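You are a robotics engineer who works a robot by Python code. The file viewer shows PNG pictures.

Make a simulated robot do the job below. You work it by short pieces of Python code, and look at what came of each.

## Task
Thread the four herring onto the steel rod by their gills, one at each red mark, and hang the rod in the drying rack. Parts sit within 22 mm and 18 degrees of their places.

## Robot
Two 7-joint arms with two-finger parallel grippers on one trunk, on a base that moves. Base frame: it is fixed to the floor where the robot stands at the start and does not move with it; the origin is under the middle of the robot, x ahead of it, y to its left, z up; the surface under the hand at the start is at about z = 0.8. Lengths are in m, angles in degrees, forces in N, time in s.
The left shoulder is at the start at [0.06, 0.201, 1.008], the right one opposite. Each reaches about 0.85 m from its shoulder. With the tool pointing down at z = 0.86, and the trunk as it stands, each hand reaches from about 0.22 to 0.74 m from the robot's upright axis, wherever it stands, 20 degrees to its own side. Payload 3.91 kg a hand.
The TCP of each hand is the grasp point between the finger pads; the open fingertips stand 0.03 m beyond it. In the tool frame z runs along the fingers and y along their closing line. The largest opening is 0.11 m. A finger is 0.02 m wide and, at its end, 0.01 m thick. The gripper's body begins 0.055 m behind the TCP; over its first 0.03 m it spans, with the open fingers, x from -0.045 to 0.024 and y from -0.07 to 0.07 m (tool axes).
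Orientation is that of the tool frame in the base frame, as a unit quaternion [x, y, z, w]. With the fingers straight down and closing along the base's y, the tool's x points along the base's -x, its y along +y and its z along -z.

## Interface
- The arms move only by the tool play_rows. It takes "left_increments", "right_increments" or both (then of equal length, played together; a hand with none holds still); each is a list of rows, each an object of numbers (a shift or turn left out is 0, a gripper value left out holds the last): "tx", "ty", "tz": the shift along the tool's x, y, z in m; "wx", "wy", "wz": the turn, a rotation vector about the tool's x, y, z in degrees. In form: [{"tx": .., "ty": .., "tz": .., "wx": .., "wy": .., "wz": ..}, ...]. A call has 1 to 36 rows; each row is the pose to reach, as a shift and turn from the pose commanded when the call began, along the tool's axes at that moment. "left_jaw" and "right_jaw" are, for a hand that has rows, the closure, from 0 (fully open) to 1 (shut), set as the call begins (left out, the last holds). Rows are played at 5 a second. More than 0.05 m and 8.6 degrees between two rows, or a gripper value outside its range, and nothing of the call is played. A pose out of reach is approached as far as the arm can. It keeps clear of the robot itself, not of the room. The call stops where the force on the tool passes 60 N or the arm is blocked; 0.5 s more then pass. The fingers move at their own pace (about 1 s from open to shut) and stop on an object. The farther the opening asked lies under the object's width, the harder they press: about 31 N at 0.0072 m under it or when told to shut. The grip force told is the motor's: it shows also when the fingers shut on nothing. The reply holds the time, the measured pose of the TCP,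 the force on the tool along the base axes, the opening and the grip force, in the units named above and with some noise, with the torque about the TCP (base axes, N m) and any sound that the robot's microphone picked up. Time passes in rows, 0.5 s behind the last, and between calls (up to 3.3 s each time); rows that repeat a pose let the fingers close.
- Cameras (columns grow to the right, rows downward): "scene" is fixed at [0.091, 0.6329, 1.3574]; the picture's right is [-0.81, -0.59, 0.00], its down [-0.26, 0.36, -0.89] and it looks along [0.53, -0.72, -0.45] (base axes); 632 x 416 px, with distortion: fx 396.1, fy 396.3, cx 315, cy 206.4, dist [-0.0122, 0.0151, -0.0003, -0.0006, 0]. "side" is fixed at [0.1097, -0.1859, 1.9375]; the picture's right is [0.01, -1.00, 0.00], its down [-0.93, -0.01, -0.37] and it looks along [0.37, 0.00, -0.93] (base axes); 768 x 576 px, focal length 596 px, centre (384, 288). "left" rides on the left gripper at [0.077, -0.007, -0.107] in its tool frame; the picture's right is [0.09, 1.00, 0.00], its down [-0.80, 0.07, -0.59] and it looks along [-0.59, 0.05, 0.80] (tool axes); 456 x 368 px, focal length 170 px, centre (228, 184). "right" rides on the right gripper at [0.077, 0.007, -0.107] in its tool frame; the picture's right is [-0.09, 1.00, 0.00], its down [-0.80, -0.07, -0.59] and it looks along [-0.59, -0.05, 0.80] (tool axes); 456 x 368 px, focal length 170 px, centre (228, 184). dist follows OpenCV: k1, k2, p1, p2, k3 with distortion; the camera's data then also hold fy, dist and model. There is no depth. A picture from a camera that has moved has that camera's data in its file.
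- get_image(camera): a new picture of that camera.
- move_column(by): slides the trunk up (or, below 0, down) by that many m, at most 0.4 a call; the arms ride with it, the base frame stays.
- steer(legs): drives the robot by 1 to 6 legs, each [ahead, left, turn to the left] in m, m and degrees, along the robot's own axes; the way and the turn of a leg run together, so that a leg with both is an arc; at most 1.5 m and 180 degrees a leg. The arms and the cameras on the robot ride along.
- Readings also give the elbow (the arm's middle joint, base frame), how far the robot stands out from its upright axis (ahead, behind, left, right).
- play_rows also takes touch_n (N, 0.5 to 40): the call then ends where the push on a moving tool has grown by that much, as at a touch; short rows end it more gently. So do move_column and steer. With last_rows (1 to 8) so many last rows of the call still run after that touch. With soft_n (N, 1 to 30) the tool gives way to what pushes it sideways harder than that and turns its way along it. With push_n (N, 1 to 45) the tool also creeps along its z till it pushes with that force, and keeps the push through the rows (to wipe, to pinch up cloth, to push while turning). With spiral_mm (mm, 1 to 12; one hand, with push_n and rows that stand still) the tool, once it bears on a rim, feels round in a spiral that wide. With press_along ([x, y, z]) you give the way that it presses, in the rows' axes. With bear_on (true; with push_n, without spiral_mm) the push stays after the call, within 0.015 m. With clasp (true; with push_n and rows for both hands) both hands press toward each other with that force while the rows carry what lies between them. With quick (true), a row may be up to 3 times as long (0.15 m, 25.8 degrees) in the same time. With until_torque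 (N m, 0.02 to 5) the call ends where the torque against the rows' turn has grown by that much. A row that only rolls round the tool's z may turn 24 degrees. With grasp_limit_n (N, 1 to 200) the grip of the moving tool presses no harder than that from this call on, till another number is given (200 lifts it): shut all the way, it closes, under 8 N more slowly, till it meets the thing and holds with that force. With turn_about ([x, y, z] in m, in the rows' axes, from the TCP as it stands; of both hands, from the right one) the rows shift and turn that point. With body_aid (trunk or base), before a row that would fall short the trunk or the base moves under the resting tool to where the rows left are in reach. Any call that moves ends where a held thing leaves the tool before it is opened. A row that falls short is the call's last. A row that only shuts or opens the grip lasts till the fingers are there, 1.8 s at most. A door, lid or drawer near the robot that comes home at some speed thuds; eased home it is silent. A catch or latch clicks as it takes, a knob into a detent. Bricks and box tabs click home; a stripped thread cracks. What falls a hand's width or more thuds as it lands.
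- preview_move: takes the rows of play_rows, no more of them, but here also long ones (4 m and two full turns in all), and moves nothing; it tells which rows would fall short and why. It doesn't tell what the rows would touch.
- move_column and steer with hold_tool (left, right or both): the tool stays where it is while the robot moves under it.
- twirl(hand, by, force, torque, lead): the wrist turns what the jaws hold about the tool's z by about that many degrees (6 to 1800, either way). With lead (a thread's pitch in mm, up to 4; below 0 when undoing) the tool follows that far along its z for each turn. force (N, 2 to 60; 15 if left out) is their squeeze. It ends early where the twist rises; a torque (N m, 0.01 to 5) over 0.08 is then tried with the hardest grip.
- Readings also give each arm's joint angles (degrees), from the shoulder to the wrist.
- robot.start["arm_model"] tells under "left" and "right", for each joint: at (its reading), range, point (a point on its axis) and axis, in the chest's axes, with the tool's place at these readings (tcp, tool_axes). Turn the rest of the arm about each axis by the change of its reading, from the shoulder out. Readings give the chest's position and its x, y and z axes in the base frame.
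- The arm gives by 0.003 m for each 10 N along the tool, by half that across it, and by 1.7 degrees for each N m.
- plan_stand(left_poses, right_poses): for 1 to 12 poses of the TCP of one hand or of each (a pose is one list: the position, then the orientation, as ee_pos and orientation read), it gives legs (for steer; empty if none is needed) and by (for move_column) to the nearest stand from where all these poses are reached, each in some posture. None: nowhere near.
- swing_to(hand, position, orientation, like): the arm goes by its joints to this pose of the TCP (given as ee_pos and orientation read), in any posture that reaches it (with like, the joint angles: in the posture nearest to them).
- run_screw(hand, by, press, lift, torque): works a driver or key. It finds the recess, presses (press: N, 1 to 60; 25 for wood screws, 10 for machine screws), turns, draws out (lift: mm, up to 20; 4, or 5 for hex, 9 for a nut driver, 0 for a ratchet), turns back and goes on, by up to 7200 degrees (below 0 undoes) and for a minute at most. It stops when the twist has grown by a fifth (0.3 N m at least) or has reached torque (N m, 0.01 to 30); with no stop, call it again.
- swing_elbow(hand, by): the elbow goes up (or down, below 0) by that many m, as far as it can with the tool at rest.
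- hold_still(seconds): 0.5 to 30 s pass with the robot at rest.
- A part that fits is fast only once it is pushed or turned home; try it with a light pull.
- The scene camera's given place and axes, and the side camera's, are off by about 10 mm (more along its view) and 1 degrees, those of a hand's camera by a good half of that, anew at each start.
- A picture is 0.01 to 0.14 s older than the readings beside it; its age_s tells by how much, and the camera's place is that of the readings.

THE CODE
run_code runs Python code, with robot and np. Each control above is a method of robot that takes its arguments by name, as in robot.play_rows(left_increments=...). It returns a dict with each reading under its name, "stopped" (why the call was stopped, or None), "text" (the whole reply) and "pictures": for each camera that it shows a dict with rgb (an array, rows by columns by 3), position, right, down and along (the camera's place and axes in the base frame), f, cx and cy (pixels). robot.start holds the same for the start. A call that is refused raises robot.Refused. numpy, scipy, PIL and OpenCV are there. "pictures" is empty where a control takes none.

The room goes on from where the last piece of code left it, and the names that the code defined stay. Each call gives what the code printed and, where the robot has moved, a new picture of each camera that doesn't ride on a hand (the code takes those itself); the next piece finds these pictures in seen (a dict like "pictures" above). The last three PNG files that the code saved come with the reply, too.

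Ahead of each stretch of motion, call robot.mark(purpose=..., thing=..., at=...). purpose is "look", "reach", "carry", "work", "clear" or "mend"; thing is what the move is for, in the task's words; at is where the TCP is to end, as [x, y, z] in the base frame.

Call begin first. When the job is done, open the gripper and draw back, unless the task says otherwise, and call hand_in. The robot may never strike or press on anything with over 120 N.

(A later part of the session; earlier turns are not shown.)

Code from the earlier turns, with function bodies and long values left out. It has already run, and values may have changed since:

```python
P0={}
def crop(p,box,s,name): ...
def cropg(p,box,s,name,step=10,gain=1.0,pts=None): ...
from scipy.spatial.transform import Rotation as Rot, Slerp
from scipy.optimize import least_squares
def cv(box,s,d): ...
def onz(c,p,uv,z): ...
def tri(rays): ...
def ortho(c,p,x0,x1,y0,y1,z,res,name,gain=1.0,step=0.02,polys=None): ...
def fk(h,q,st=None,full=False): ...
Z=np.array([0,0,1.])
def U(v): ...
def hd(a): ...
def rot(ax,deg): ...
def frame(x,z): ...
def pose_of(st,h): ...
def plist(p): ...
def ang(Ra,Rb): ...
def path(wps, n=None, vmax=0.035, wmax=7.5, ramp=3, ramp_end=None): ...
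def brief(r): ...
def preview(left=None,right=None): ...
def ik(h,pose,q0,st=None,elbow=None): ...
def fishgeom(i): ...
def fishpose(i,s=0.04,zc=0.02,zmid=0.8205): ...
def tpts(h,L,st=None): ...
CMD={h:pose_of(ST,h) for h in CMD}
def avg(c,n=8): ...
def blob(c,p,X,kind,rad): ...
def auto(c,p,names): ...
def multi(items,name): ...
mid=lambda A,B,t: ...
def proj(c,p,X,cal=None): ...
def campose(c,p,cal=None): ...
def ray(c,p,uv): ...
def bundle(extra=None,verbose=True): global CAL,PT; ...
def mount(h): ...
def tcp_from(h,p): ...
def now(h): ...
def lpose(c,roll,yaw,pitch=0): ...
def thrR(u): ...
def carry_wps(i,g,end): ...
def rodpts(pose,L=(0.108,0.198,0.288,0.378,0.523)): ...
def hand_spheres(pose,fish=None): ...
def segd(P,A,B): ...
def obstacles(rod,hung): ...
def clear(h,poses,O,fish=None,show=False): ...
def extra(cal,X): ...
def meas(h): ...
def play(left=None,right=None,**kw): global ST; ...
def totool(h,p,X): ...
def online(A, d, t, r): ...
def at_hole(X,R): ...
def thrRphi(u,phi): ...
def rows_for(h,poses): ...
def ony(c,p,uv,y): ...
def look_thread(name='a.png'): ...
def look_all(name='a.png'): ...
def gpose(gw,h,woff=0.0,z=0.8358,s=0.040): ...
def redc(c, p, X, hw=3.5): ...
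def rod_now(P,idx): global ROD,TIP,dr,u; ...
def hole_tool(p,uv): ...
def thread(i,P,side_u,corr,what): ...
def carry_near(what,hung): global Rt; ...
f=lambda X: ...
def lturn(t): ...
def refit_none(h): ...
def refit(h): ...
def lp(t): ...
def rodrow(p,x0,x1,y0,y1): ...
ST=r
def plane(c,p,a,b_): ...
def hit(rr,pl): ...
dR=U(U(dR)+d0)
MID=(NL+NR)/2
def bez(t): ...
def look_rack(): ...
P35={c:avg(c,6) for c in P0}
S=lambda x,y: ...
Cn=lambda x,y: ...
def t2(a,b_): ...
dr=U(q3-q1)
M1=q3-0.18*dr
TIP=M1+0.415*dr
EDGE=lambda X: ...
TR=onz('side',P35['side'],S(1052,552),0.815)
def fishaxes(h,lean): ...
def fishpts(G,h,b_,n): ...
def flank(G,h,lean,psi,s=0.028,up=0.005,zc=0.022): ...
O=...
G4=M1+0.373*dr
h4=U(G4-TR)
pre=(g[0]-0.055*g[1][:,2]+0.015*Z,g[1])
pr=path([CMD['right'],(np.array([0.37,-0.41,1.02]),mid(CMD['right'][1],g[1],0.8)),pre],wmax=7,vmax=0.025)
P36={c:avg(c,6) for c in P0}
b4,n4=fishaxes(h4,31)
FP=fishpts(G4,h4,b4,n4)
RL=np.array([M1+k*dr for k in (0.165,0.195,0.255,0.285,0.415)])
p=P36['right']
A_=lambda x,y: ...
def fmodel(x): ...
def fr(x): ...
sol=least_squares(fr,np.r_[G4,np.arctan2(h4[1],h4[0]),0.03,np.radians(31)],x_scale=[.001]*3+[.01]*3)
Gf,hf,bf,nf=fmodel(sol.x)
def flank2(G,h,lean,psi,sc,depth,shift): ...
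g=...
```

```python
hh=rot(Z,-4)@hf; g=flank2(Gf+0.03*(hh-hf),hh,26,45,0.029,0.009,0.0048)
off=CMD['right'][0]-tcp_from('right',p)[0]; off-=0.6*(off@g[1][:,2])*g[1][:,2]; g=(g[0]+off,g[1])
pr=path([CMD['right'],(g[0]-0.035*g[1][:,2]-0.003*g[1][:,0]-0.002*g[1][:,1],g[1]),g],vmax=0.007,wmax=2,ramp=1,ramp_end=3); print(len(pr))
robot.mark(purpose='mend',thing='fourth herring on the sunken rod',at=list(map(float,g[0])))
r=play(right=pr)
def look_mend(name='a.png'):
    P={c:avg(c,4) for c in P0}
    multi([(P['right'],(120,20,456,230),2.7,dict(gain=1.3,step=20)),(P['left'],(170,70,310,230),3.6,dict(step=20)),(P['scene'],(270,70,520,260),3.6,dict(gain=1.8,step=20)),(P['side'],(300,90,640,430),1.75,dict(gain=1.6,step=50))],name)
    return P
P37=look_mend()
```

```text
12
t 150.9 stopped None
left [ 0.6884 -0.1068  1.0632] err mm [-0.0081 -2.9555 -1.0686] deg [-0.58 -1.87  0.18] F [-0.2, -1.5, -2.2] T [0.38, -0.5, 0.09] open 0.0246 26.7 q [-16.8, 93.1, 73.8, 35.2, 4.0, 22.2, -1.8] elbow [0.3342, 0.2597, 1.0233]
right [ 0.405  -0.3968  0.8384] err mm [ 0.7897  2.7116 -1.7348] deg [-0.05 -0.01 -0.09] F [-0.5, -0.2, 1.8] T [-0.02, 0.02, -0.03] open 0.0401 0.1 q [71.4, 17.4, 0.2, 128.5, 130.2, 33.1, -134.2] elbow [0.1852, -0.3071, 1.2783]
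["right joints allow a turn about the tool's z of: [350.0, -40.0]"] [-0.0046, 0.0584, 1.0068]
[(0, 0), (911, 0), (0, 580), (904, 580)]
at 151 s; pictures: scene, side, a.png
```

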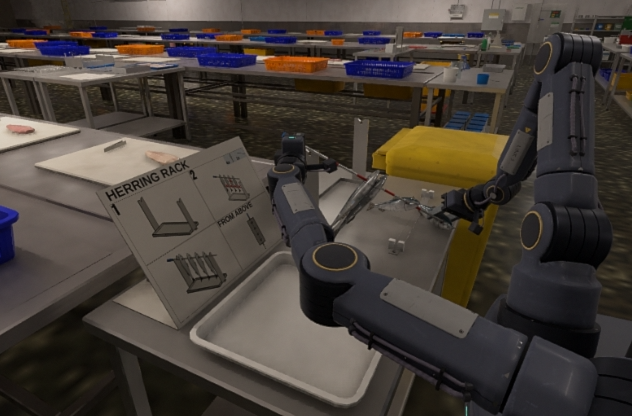

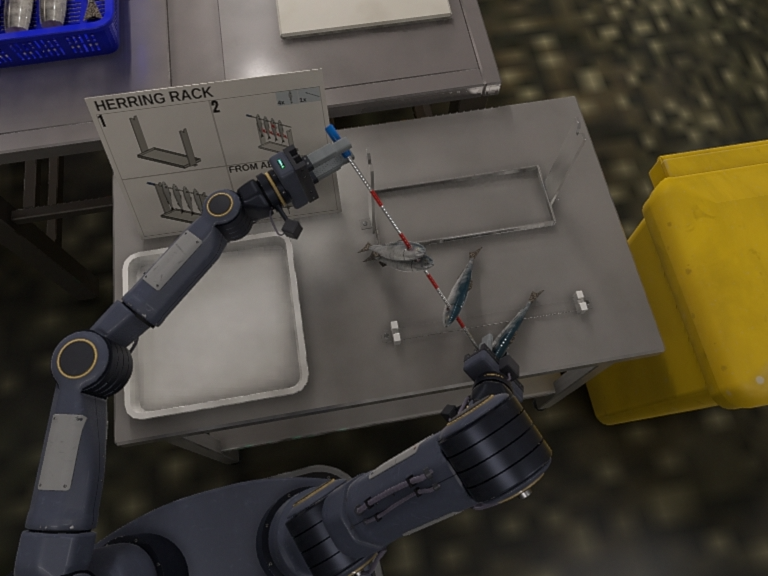

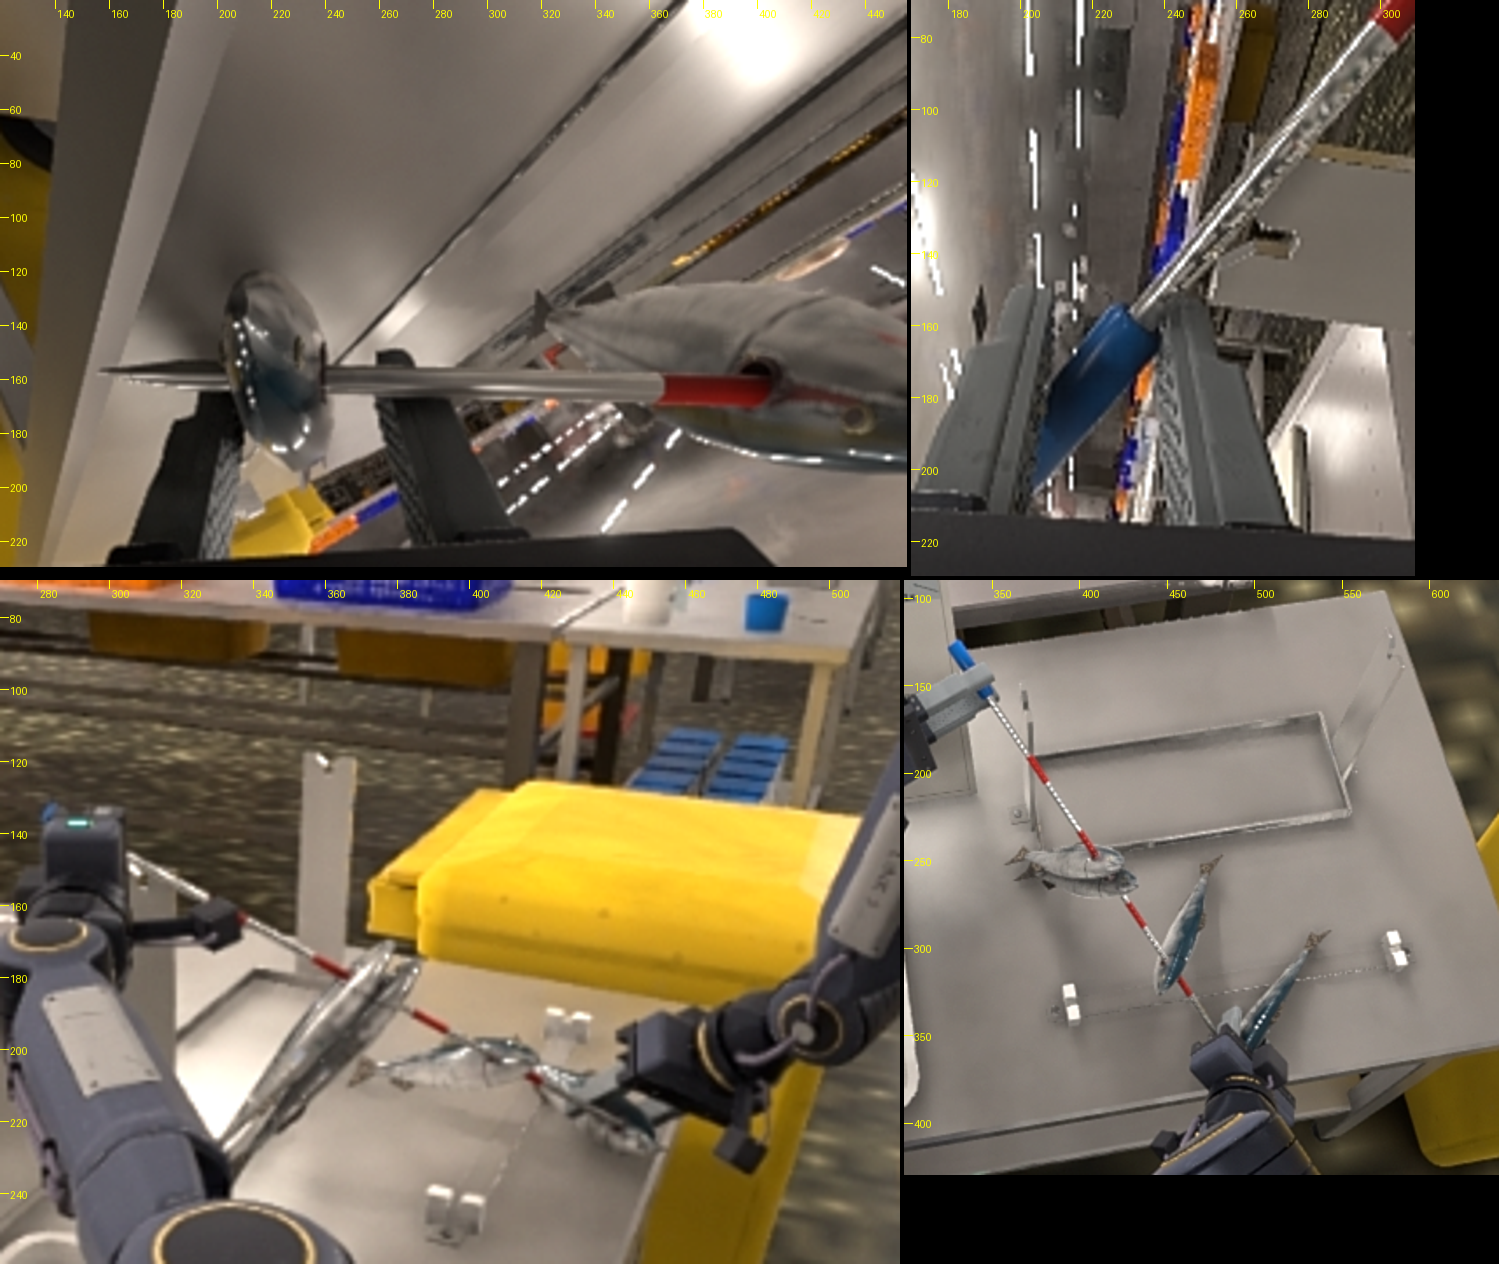

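```python
c=CMD['right']; sh=-0.004*c[1][:,1]; sh[2]*=0.7
r=play(right=[(c[0]+k*sh,c[1]) for k in (0,0,0.2,0.5,0.8,1,1)],right_jaw=1.0,grasp_limit_n=28)
P38=look_mend()
```

```text
t 152.9 stopped None
left [ 0.6887 -0.1067  1.063 ] err mm [ 0.2919 -2.8555 -1.2686] deg [-0.72 -1.99  0.26] F [1.2, -0.6, -0.2] T [0.4, -0.54, 0.13] open 0.0246 26.3 q [-16.8, 93.1, 73.9, 35.3, 4.0, 22.1, -1.9] elbow [0.3342, 0.2597, 1.0233]
right [ 0.4037 -0.4018  0.8382] err mm [ 1.514  -0.1192 -0.355 ] deg [-0.01 -0.03 -0.06] F [-0.6, 0.6, 0.7] T [-0.03, -0.03, 0.04] open 0.0211 31.2 q [72.1, 17.6, 0.0, 128.0, 128.7, 33.4, -133.3] elbow [0.184, -0.306, 1.2757]
["right joints allow a turn about the tool's z of: [350.0, -40.0]"] [-0.0045, 0.0584, 1.0067]
[(0, 0), (911, 0), (0, 580), (904, 580)]
at 153 s; pictures: scene, side, a.png
```

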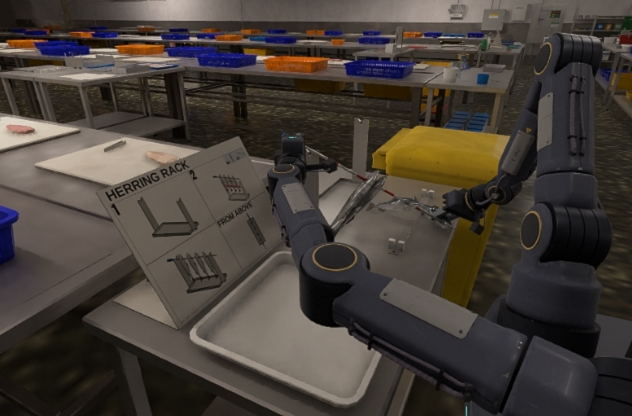

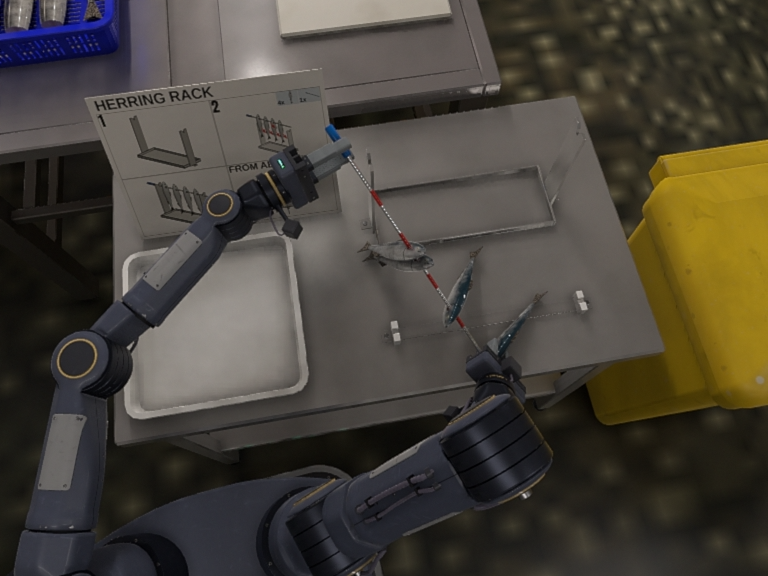

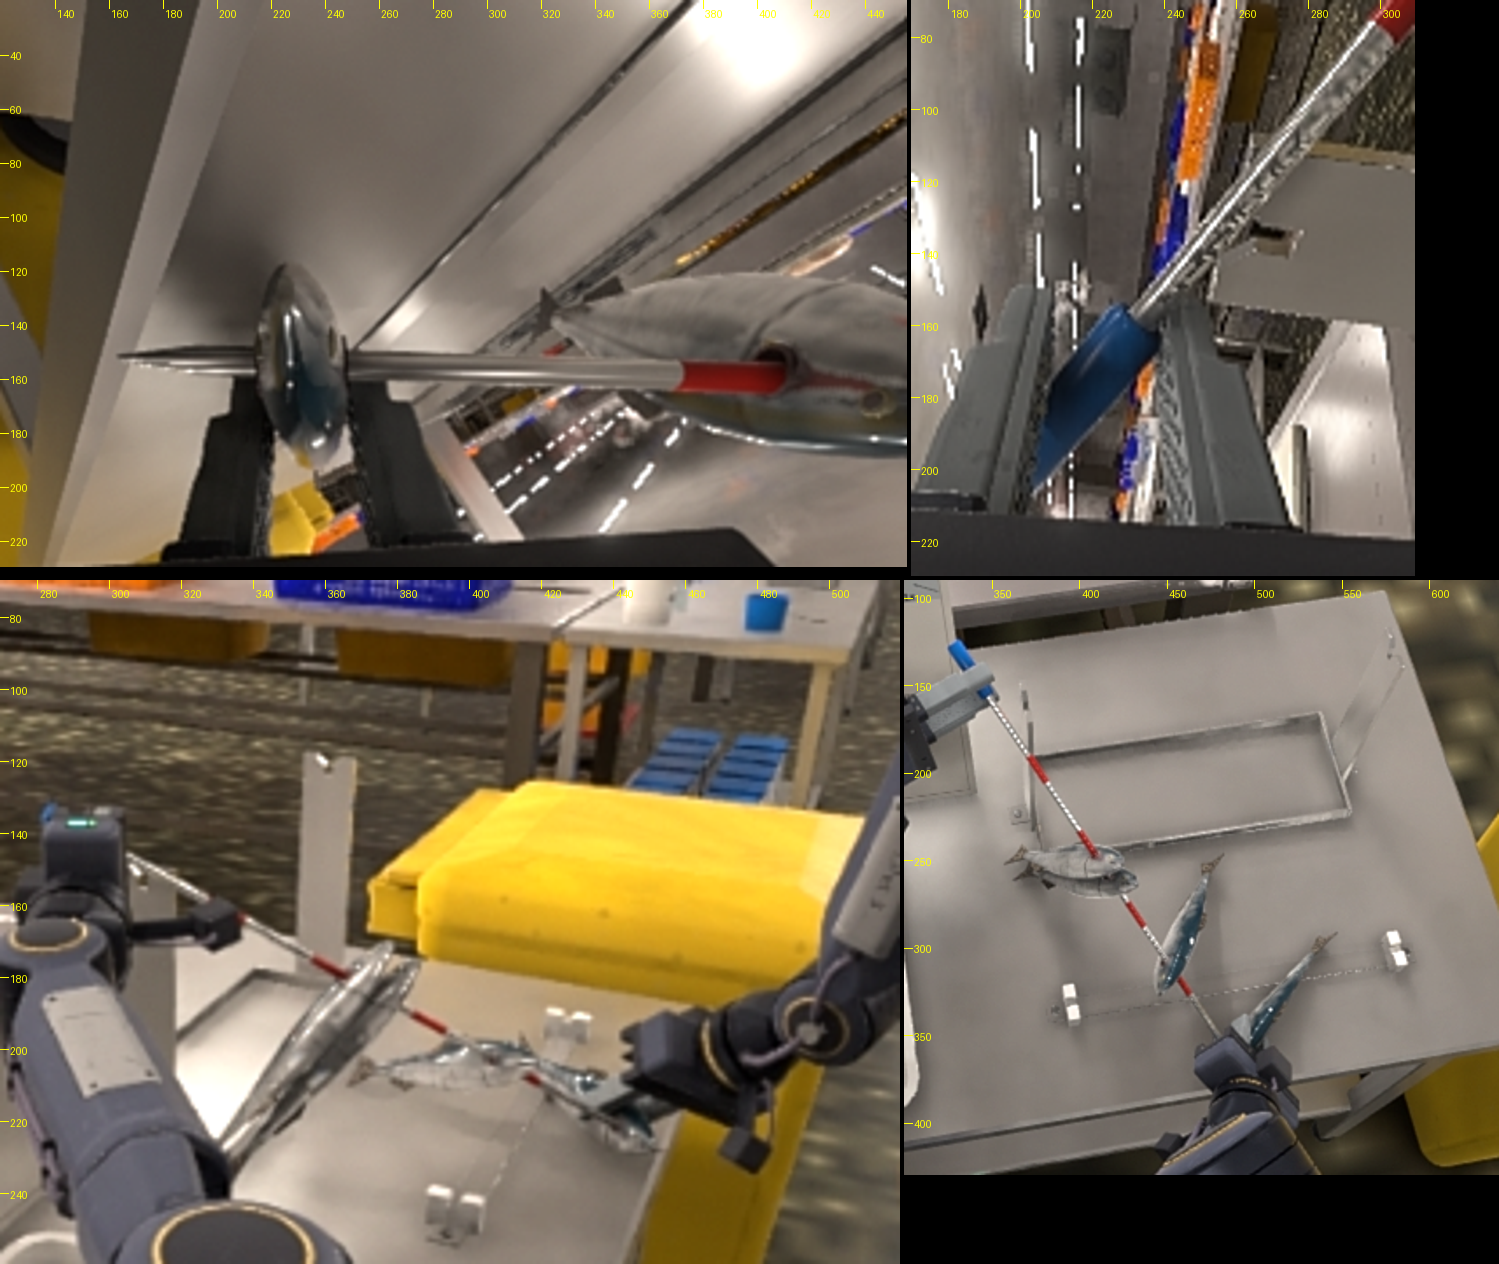

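```python
Pv=M1-0.099*dr
s,e=online(M1,dr,*ray('right',P38['right'],(120+302/2.7,20+362/2.7))); print(s,e)
c=CMD['right']; Gt=c[1].T@(M1+s*dr-c[0]); print('gill in tool',Gt,Pv)
def rframe(th,sg): d=np.cos(np.radians(sg))*hd(th)+np.sin(np.radians(sg))*Z; e=hd(th+90); return d,e,np.cross(d,e)
def rpose(th,sg,l,psi,P=None):
    d,e,up=rframe(th,sg); t=np.radians(psi); z=-np.cos(t)*up+np.sin(t)*e; R=np.c_[np.cross(-d,z),-d,z]
    return ((Pv if P is None else P)+l*d-R@Gt,R)
th0=np.degrees(np.arctan2(dr[1],dr[0])); sg0=np.degrees(np.arcsin(dr[2])); l0=s+0.099
d,e,up=rframe(th0,sg0); psi0=np.degrees(np.arctan2(c[1][:,2]@e,-c[1][:,2]@up)); print(th0,sg0,l0,psi0,up,ang(rpose(th0,sg0,l0,psi0)[1],c[1]))
E0=Rot.from_matrix(rpose(th0,sg0,l0,psi0)[1].T@c[1]).as_rotvec()
ease=lambda n:(lambda t:t*t*(3-2*t))(np.arange(1,n+1)/n)
pr=[]
for t in ease(14):
    p_,R=rpose(th0,sg0+4*t,l0-0.05*t,psi0); G=p_+R@Gt; R=R@Rot.from_rotvec(E0*max(0,1-2*t)).as_matrix(); pr.append((G-R@Gt,R))
if preview(right=pr)['text'].startswith('every'):
    robot.mark(purpose='mend',thing='steel rod (lift its sunken end by the fourth herring)',at=list(map(float,rpose(th0+15,0,0.40,psi0)[0])))
    r=play(right=pr)
P39=look_mend()
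```

```text
0.37171954581338085 0.00012314041339025675
gill in tool [ 0.0215 -0.002   0.0038] [ 0.6997 -0.1209  1.0632]
-138.57155959812954 -30.797439507031736 0.4707195458133808 38.711820615650936 [-0.3839 -0.3388  0.859 ] 7.644482424554305
every row is in reach
t 156.0 stopped None
left [ 0.6883 -0.1064  1.0632] err mm [-0.1081 -2.5555 -1.0686] deg [-0.73 -1.31  0.39] F [-0.3, -0.8, -3.7] T [0.34, -0.4, 0.12] open 0.0228 27.6 q [-16.6, 92.8, 73.5, 35.8, 4.1, 21.7, -1.2] elbow [0.3354, 0.2609, 1.021]
right [ 0.424  -0.3837  0.8879] err mm [ 0.5838  0.2009 -1.1629] deg [ 0.37 -0.09  0.11] F [0.1, 0.9, -1.5] T [0.06, 0.01, -0.01] open 0.0211 31.1 q [66.2, 7.2, 3.5, 128.7, 132.8, 19.5, -123.8] elbow [0.159, -0.261, 1.3069]
["right joints allow a turn about the tool's z of: [330.0, -50.0]"] [-0.0043, 0.0585, 1.0067]
[(0, 0), (911, 0), (0, 580), (904, 580)]
at 156 s; pictures: scene, side, a.png
```

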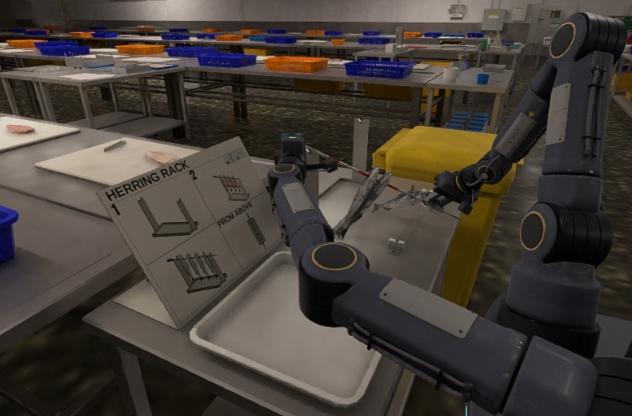

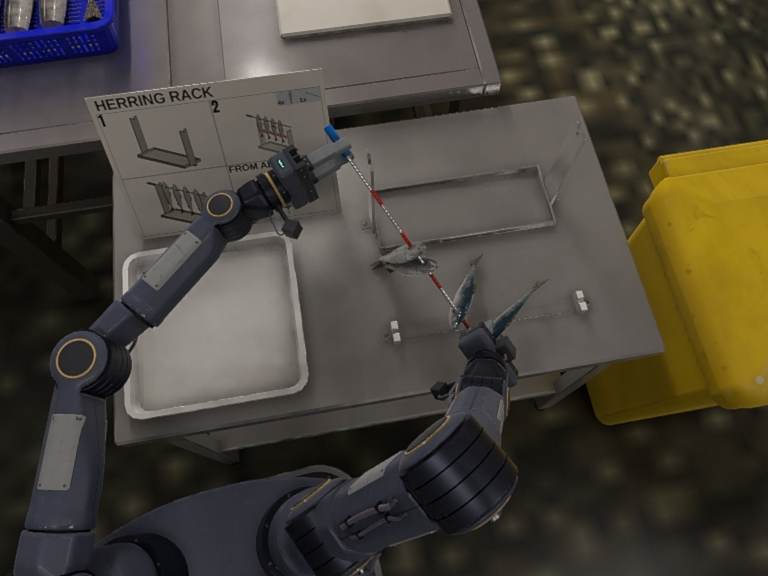

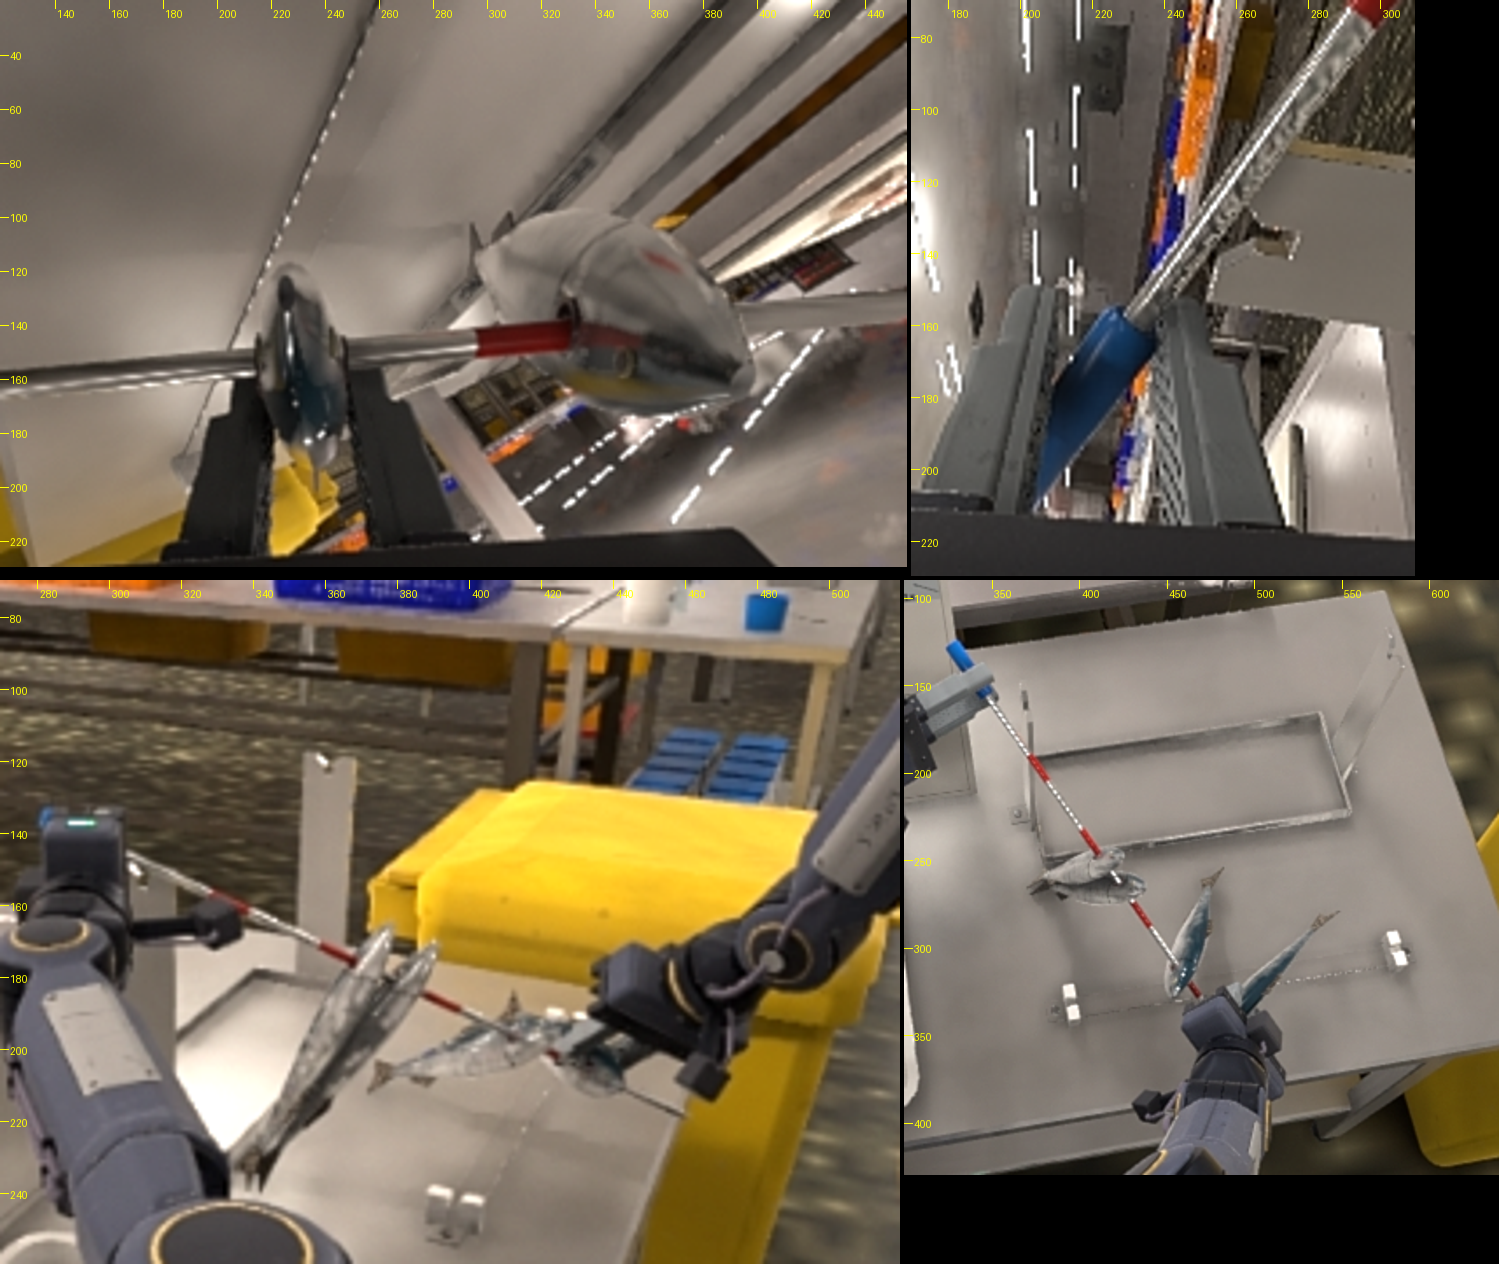

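```python
L0=CMD['left']; Lm=meas('left'); PvC=Pv+(L0[0]-Lm[0])
def lpose2(th,P=None):
    Y=rot(Z,th-th0); return (PvC+(0 if P is None else P-Pv)+Y@(L0[0]-PvC),Y@L0[1])
st0=np.array([th0,sg0+4,l0-0.05,psi0]); st1=np.array([-120,0,0.408,18])
n=24; pl=[];pr=[]
for k,t in enumerate(ease(n)):
    t2_=np.clip(((k+1)/n-0.2)/0.8,0,1); t2_=t2_*t2_*(3-2*t2_)
    x=st0+(st1-st0)*np.array([t2_,t,t,t2_]); pr.append(rpose(*x)); pl.append(lpose2(x[0]))
if preview(pl,pr)['text'].startswith('every'):
    robot.mark(purpose='mend',thing='steel rod (level it between both hands)',at=list(map(float,pr[-1][0])))
    r=play(pl,pr)
P40=look_mend()
```

```text
every row is in reach
t 161.3 stopped None
left [ 0.686  -0.1096  1.0636] err mm [ 1.7945 -1.2586 -0.6686] deg [-0.57 -0.12 -0.1 ] F [0.8, 1.4, -2.9] T [0.31, -0.12, 0.08] open 0.0144 31.0 q [-15.0, 92.9, 75.8, 51.4, 2.5, -10.5, -2.1] elbow [0.3364, 0.2687, 1.0226]
right [ 0.5141 -0.4836  1.0725] err mm [ 0.7462 -1.4525 -0.947 ] deg [ 0.09 -0.03 -0.28] F [-1.0, -0.6, -4.1] T [-0.05, 0.03, 0.01] open 0.0211 31.2 q [65.3, 15.4, 23.0, 64.1, -20.2, 69.2, -0.2] elbow [0.1887, -0.2913, 1.2831]
["left joints allow a turn about the tool's z of: [360.0, -270.0]", "right joints allow a turn about the tool's z of: [180.0, -180.0]"] [-0.0046, 0.0577, 1.006]
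[(0, 0), (911, 0), (0, 580), (904, 580)]
at 161 s; pictures: scene, side, a.png
```

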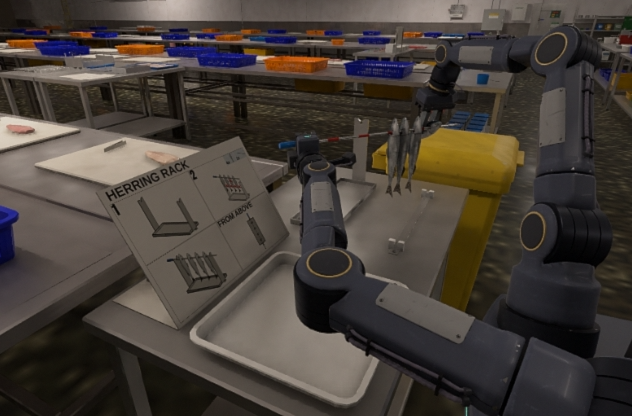

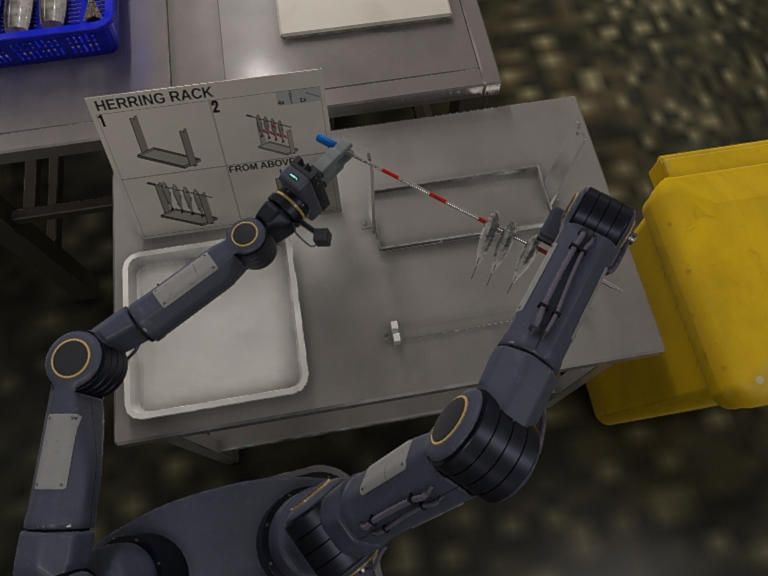

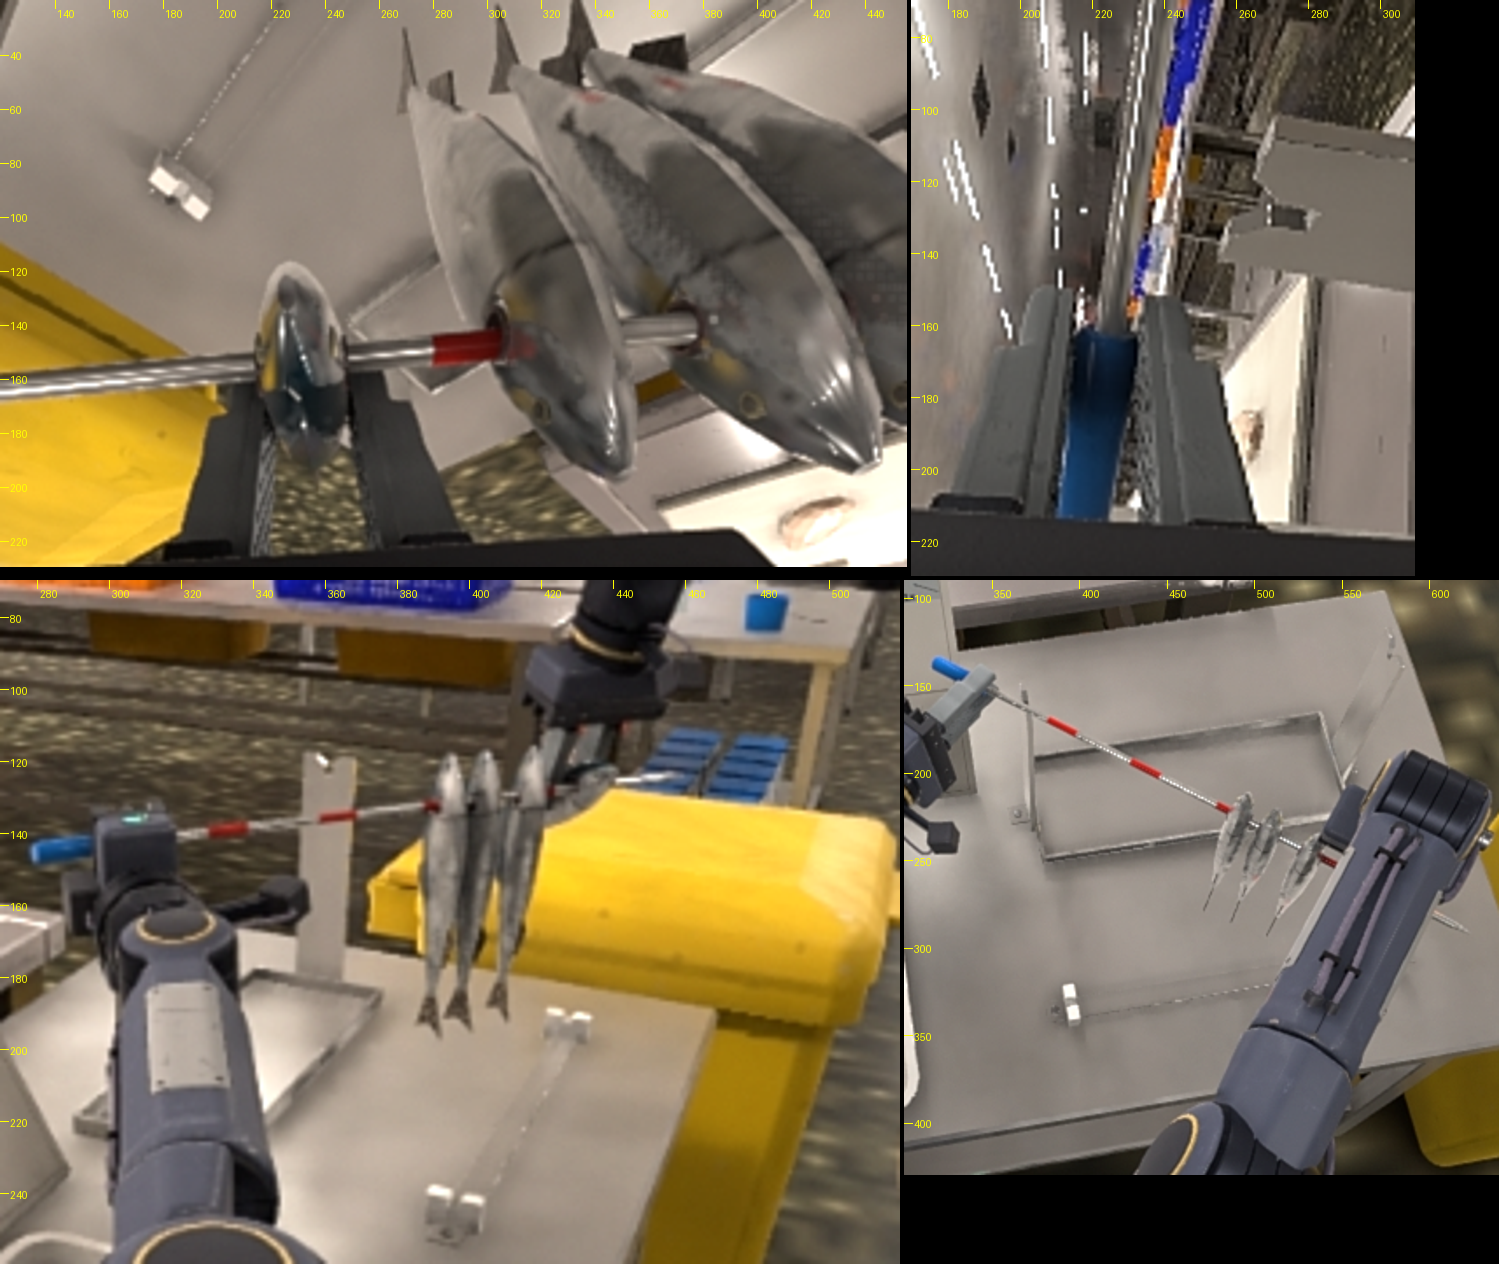

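```python
thR=np.degrees(np.arctan2(dR[1],dR[0])); ZR=1.022
M1f=MID-0.135*dR; M1f[2]=ZR; Pf=M1f-0.099*dR; print(thR,M1f,Pf,Pv)
Ph=Pf+0.04*Z
def top(X,sgn=1): R=frame(sgn*dR,-Z); return (X-0.003*Z,R)
rp=[rpose(-120,0,0.408,18),rpose(thR,0,0.369,10,Ph),rpose(thR,0,0.369,3,Pf),top(M1f),top(M1f+0.23*dR+0.07*Z)]
lp_=[lpose2(-120),lpose2(thR,Ph),lpose2(thR,Pf)]
print(robot.plan_stand(left_poses=[plist(p) for p in lp_],right_poses=[plist(p) for p in rp])['text'])
stn=dict(ST); stn['chest axes']=rot(Z,22).T.tolist(); stn['chest position']=[0.071,-0.272,1.007]
for h,L in (('right',rp+[top(M1f,-1)]),('left',lp_)):
    q=np.array(ST[h+'_joint angles'])
    for ps in L:
        q,e=ik(h,ps,q,stn); print(h,q.round(0),round(e,1),fk(h,q,stn,True)[2][3])
cropg(P40['side'],(200,330,768,576),2.5,'a.png',step=50,gain=2.2)
```

```text
-79.72458309450768 [ 0.7113 -0.219   1.022 ] [ 0.6937 -0.1215  1.022 ] [ 0.6997 -0.1209  1.0632]
legs: [[0.0, -0.225, 0.0], [0.0, 0.0, 15.0]]
by: 0.1
right [ 61. -19.  43. 111. -17.  62.  38.] 0.0 [ 0.1557 -0.4733  1.3402]
right [ 29.  39.  33.  42. -40.  90.   0.] 0.0 [ 0.4418 -0.5418  1.2198]
right [ 28.  44.  31.  39. -41.  94.  -0.] 0.0 [ 0.464  -0.5335  1.1959]
right [  7.  52.  41.  47. -50.  96. -57.] 0.0 [ 0.4852 -0.4312  1.1899]
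right [ 24.  44.  42.  34. -50. 107. -86.] 0.0 [ 0.4627 -0.519   1.2045]
right [ -4.  48.  12.  47. -29.  90. 115.] 0.0 [ 0.4572 -0.3999  1.2246]
left [25. 77. 75. 82.  5.  8.  1.] 0.0 [0.2679 0.1943 1.0296]
left [ 14.  80.  74.  98.   2. -59.   2.] 0.0 [0.3117 0.1488 1.0363]
left [ 16.  84.  71.  99.  -4. -59.   5.] 0.0 [0.3126 0.1497 1.0086]
at 161 s; pictures: scene, side, a.png
```

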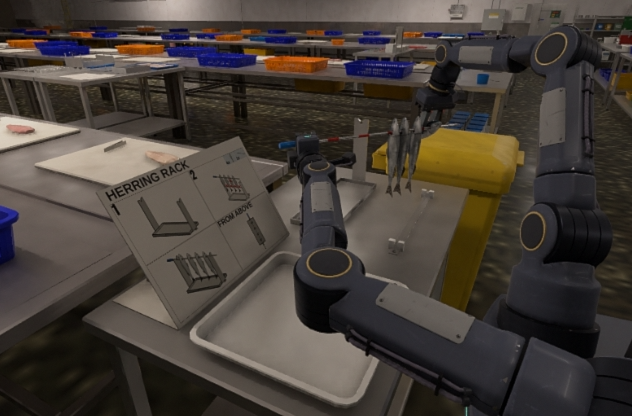

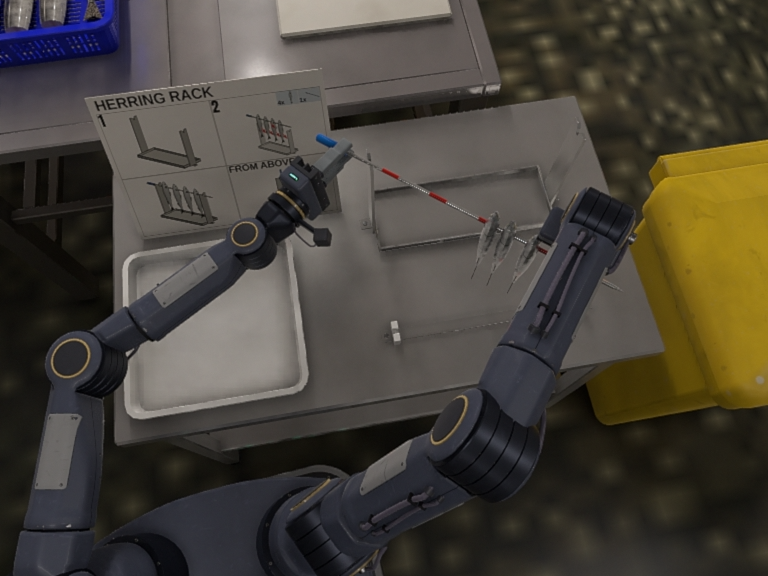

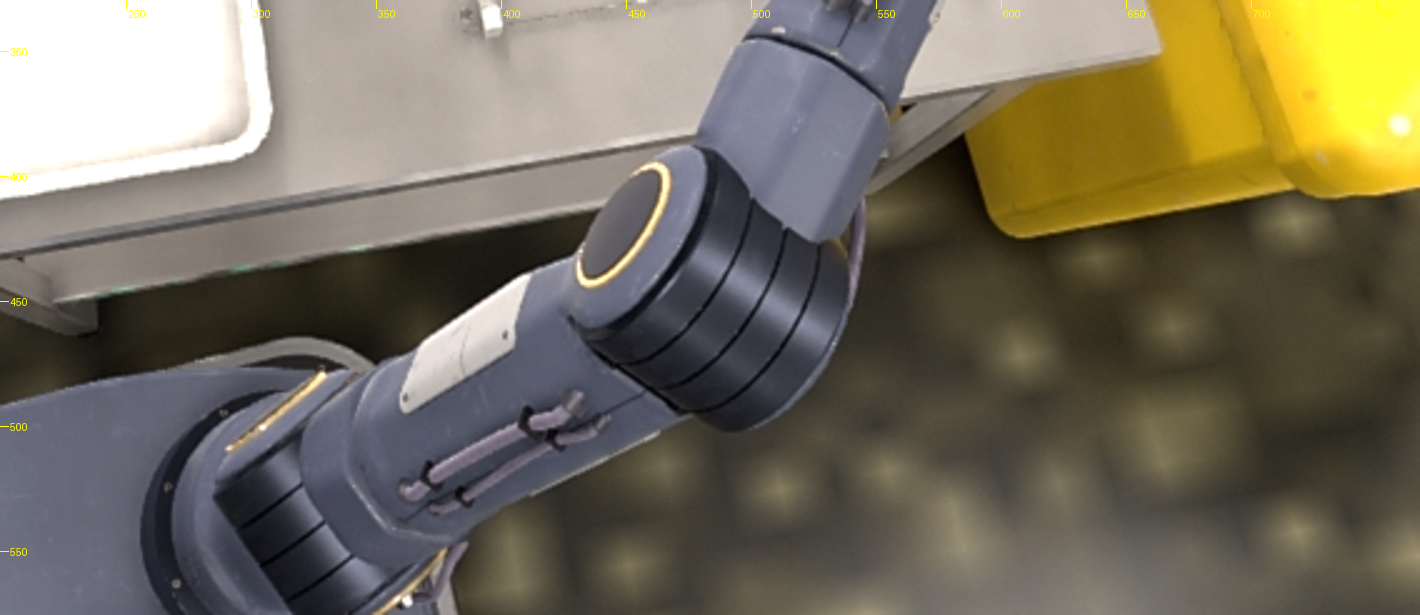

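```python
robot.mark(purpose='mend',thing='steel rod (bring the right notch within reach)',at=list(map(float,CMD['right'][0])))
r=robot.steer(legs=[[-0.005,-0.116,2.7]],hold_tool='both'); ST=r; brief(r); print(r['robot x, y, heading'])
P41=look_mend()
```

```text
t 164.4 stopped None
left [ 0.6851 -0.1078  1.0647] err mm [0.8945 0.5414 0.4314] deg [-0.4  -0.3   0.16] F [0.6, 0.7, -2.5] T [0.4, -0.17, -0.02] open 0.0144 31.3 q [0.5, 87.0, 74.5, 70.7, 3.6, -10.7, -1.1] elbow [0.3355, 0.2669, 1.0224]
right [ 0.5135 -0.4807  1.0733] err mm [-0.0849  1.5132 -0.0333] deg [-0.35 -0.02  0.17] F [-0.2, -0.4, -3.2] T [-0.03, -0.02, -0.01] open 0.0211 30.7 q [63.3, -0.7, 22.8, 88.0, -18.1, 61.6, 9.1] elbow [0.1712, -0.3337, 1.3255]
[] [0.0228, -0.052, 1.0069]
[0.0194, -0.0515, 17.6]
[(0, 0), (911, 0), (0, 580), (904, 580)]
at 164 s; pictures: scene, side, a.png
```

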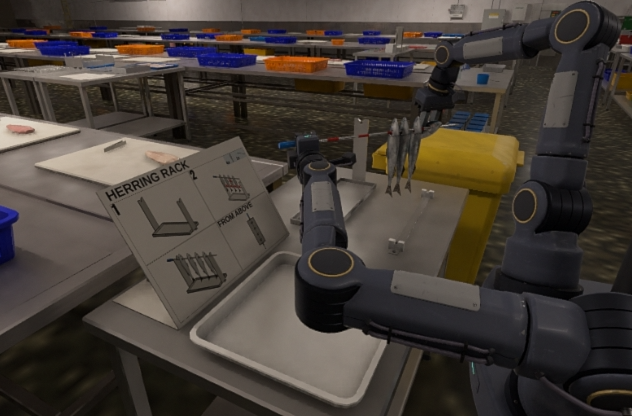

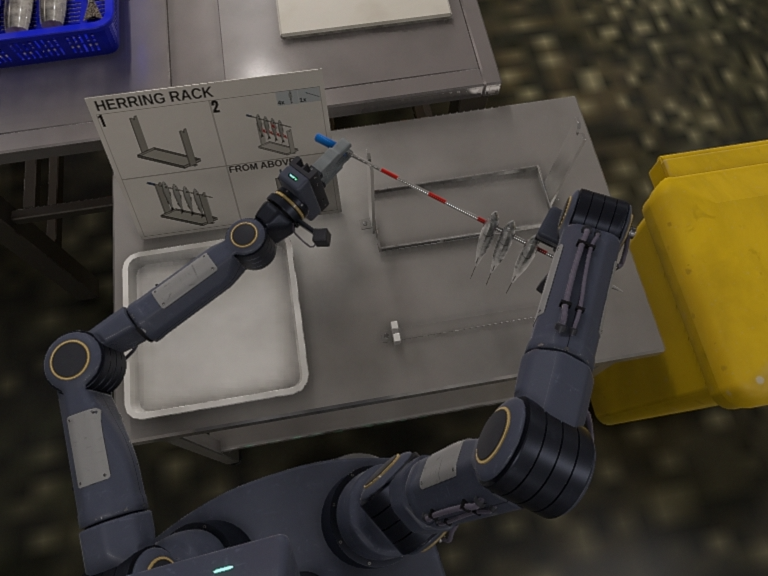

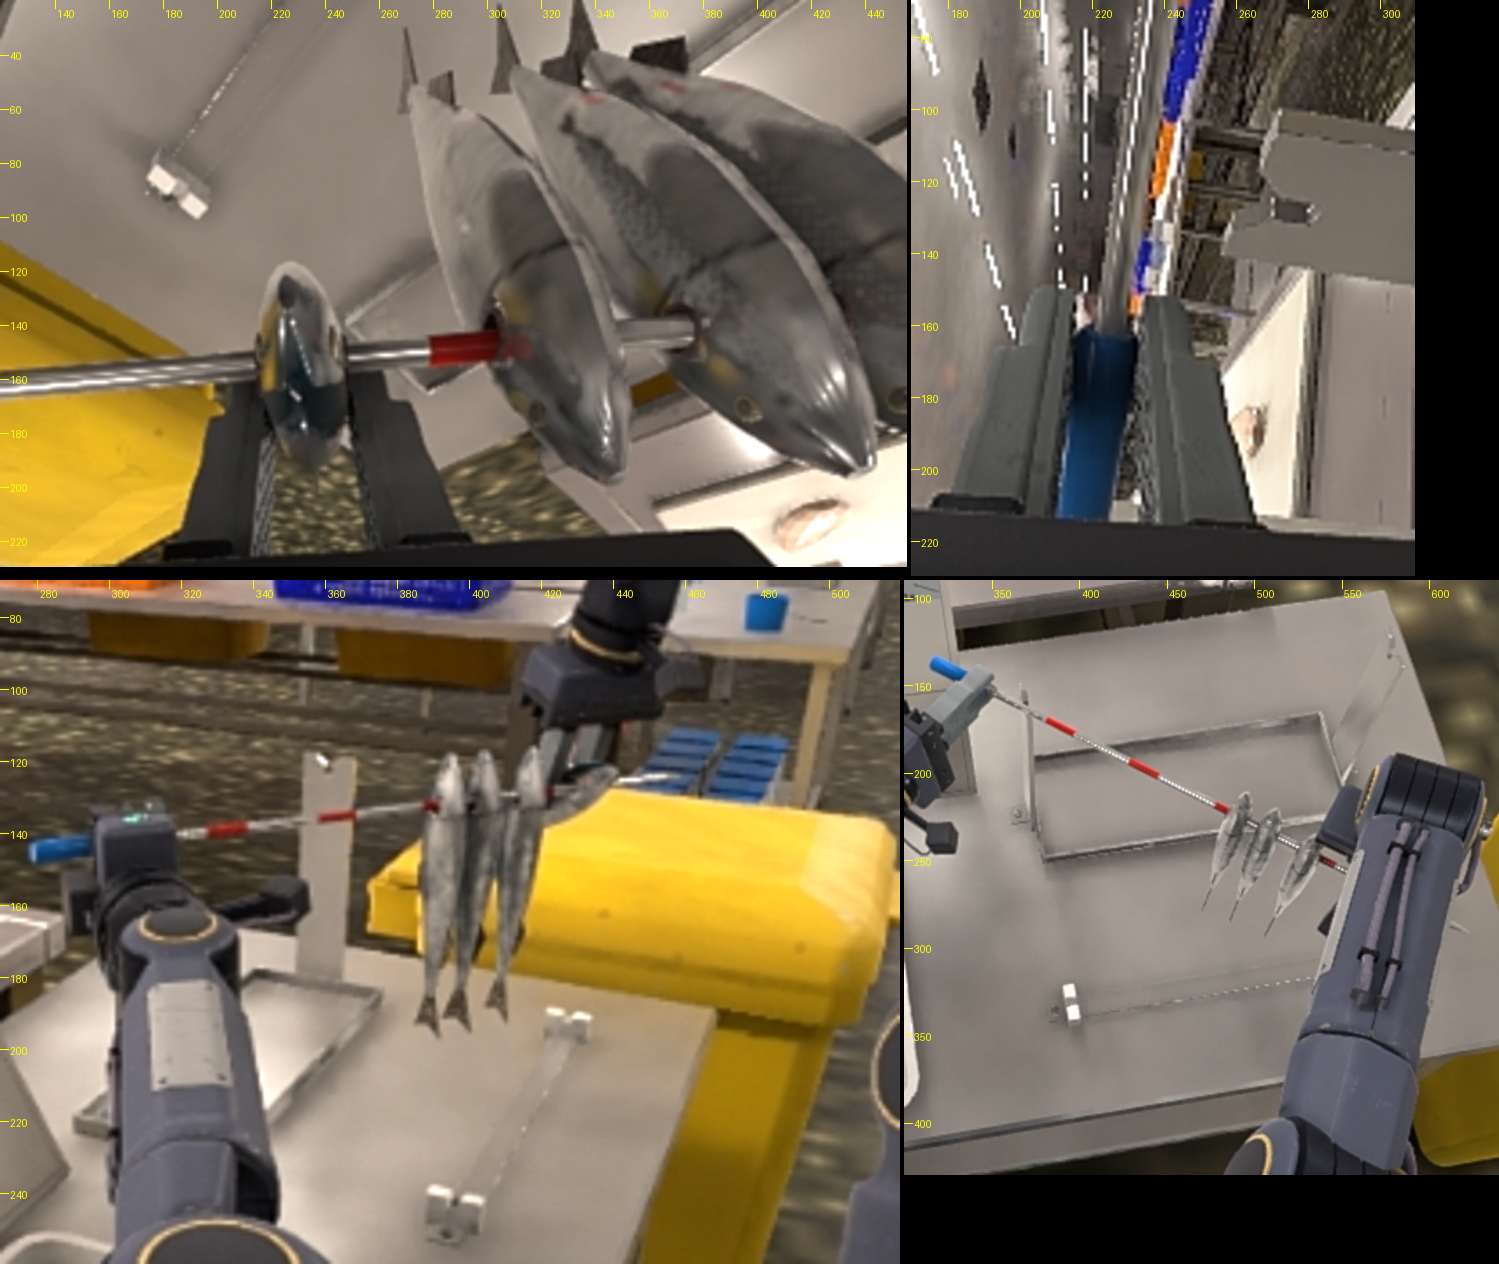

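```python
robot.mark(purpose='mend',thing='steel rod with the four herring',at=[float(x) for x in CMD['right'][0]])
r=robot.steer(legs=[[-0.016,-0.235,5.4]],hold_tool='both'); ST=r; brief(r); print(r['robot x, y, heading'])
P=look_mend()
```

```text
t 169.9 stopped None
left [ 0.6876 -0.1127  1.065 ] err mm [ 3.3945 -4.3586  0.7314] deg [-0.7  -0.61  0.35] F [0.7, -1.2, -2.3] T [0.4, -0.15, -0.01] open 0.0145 30.6 q [26.8, 77.7, 76.7, 86.0, 4.6, 6.7, 1.0] elbow [0.2716, 0.1922, 1.0232]
right [ 0.5174 -0.4846  1.0719] err mm [ 3.8151 -2.3868 -1.4333] deg [-0.65 -0.29  0.15] F [-0.6, -0.1, -4.5] T [-0.02, 0.01, -0.01] open 0.0211 31.3 q [56.7, -23.7, 38.5, 114.7, -16.3, 62.5, 38.1] elbow [0.1525, -0.4744, 1.3346]
[] [0.0896, -0.282, 1.0055]
[0.0895, -0.2844, 23.5]
[(0, 0), (911, 0), (0, 580), (904, 580)]
at 170 s; pictures: scene, side, a.png
```

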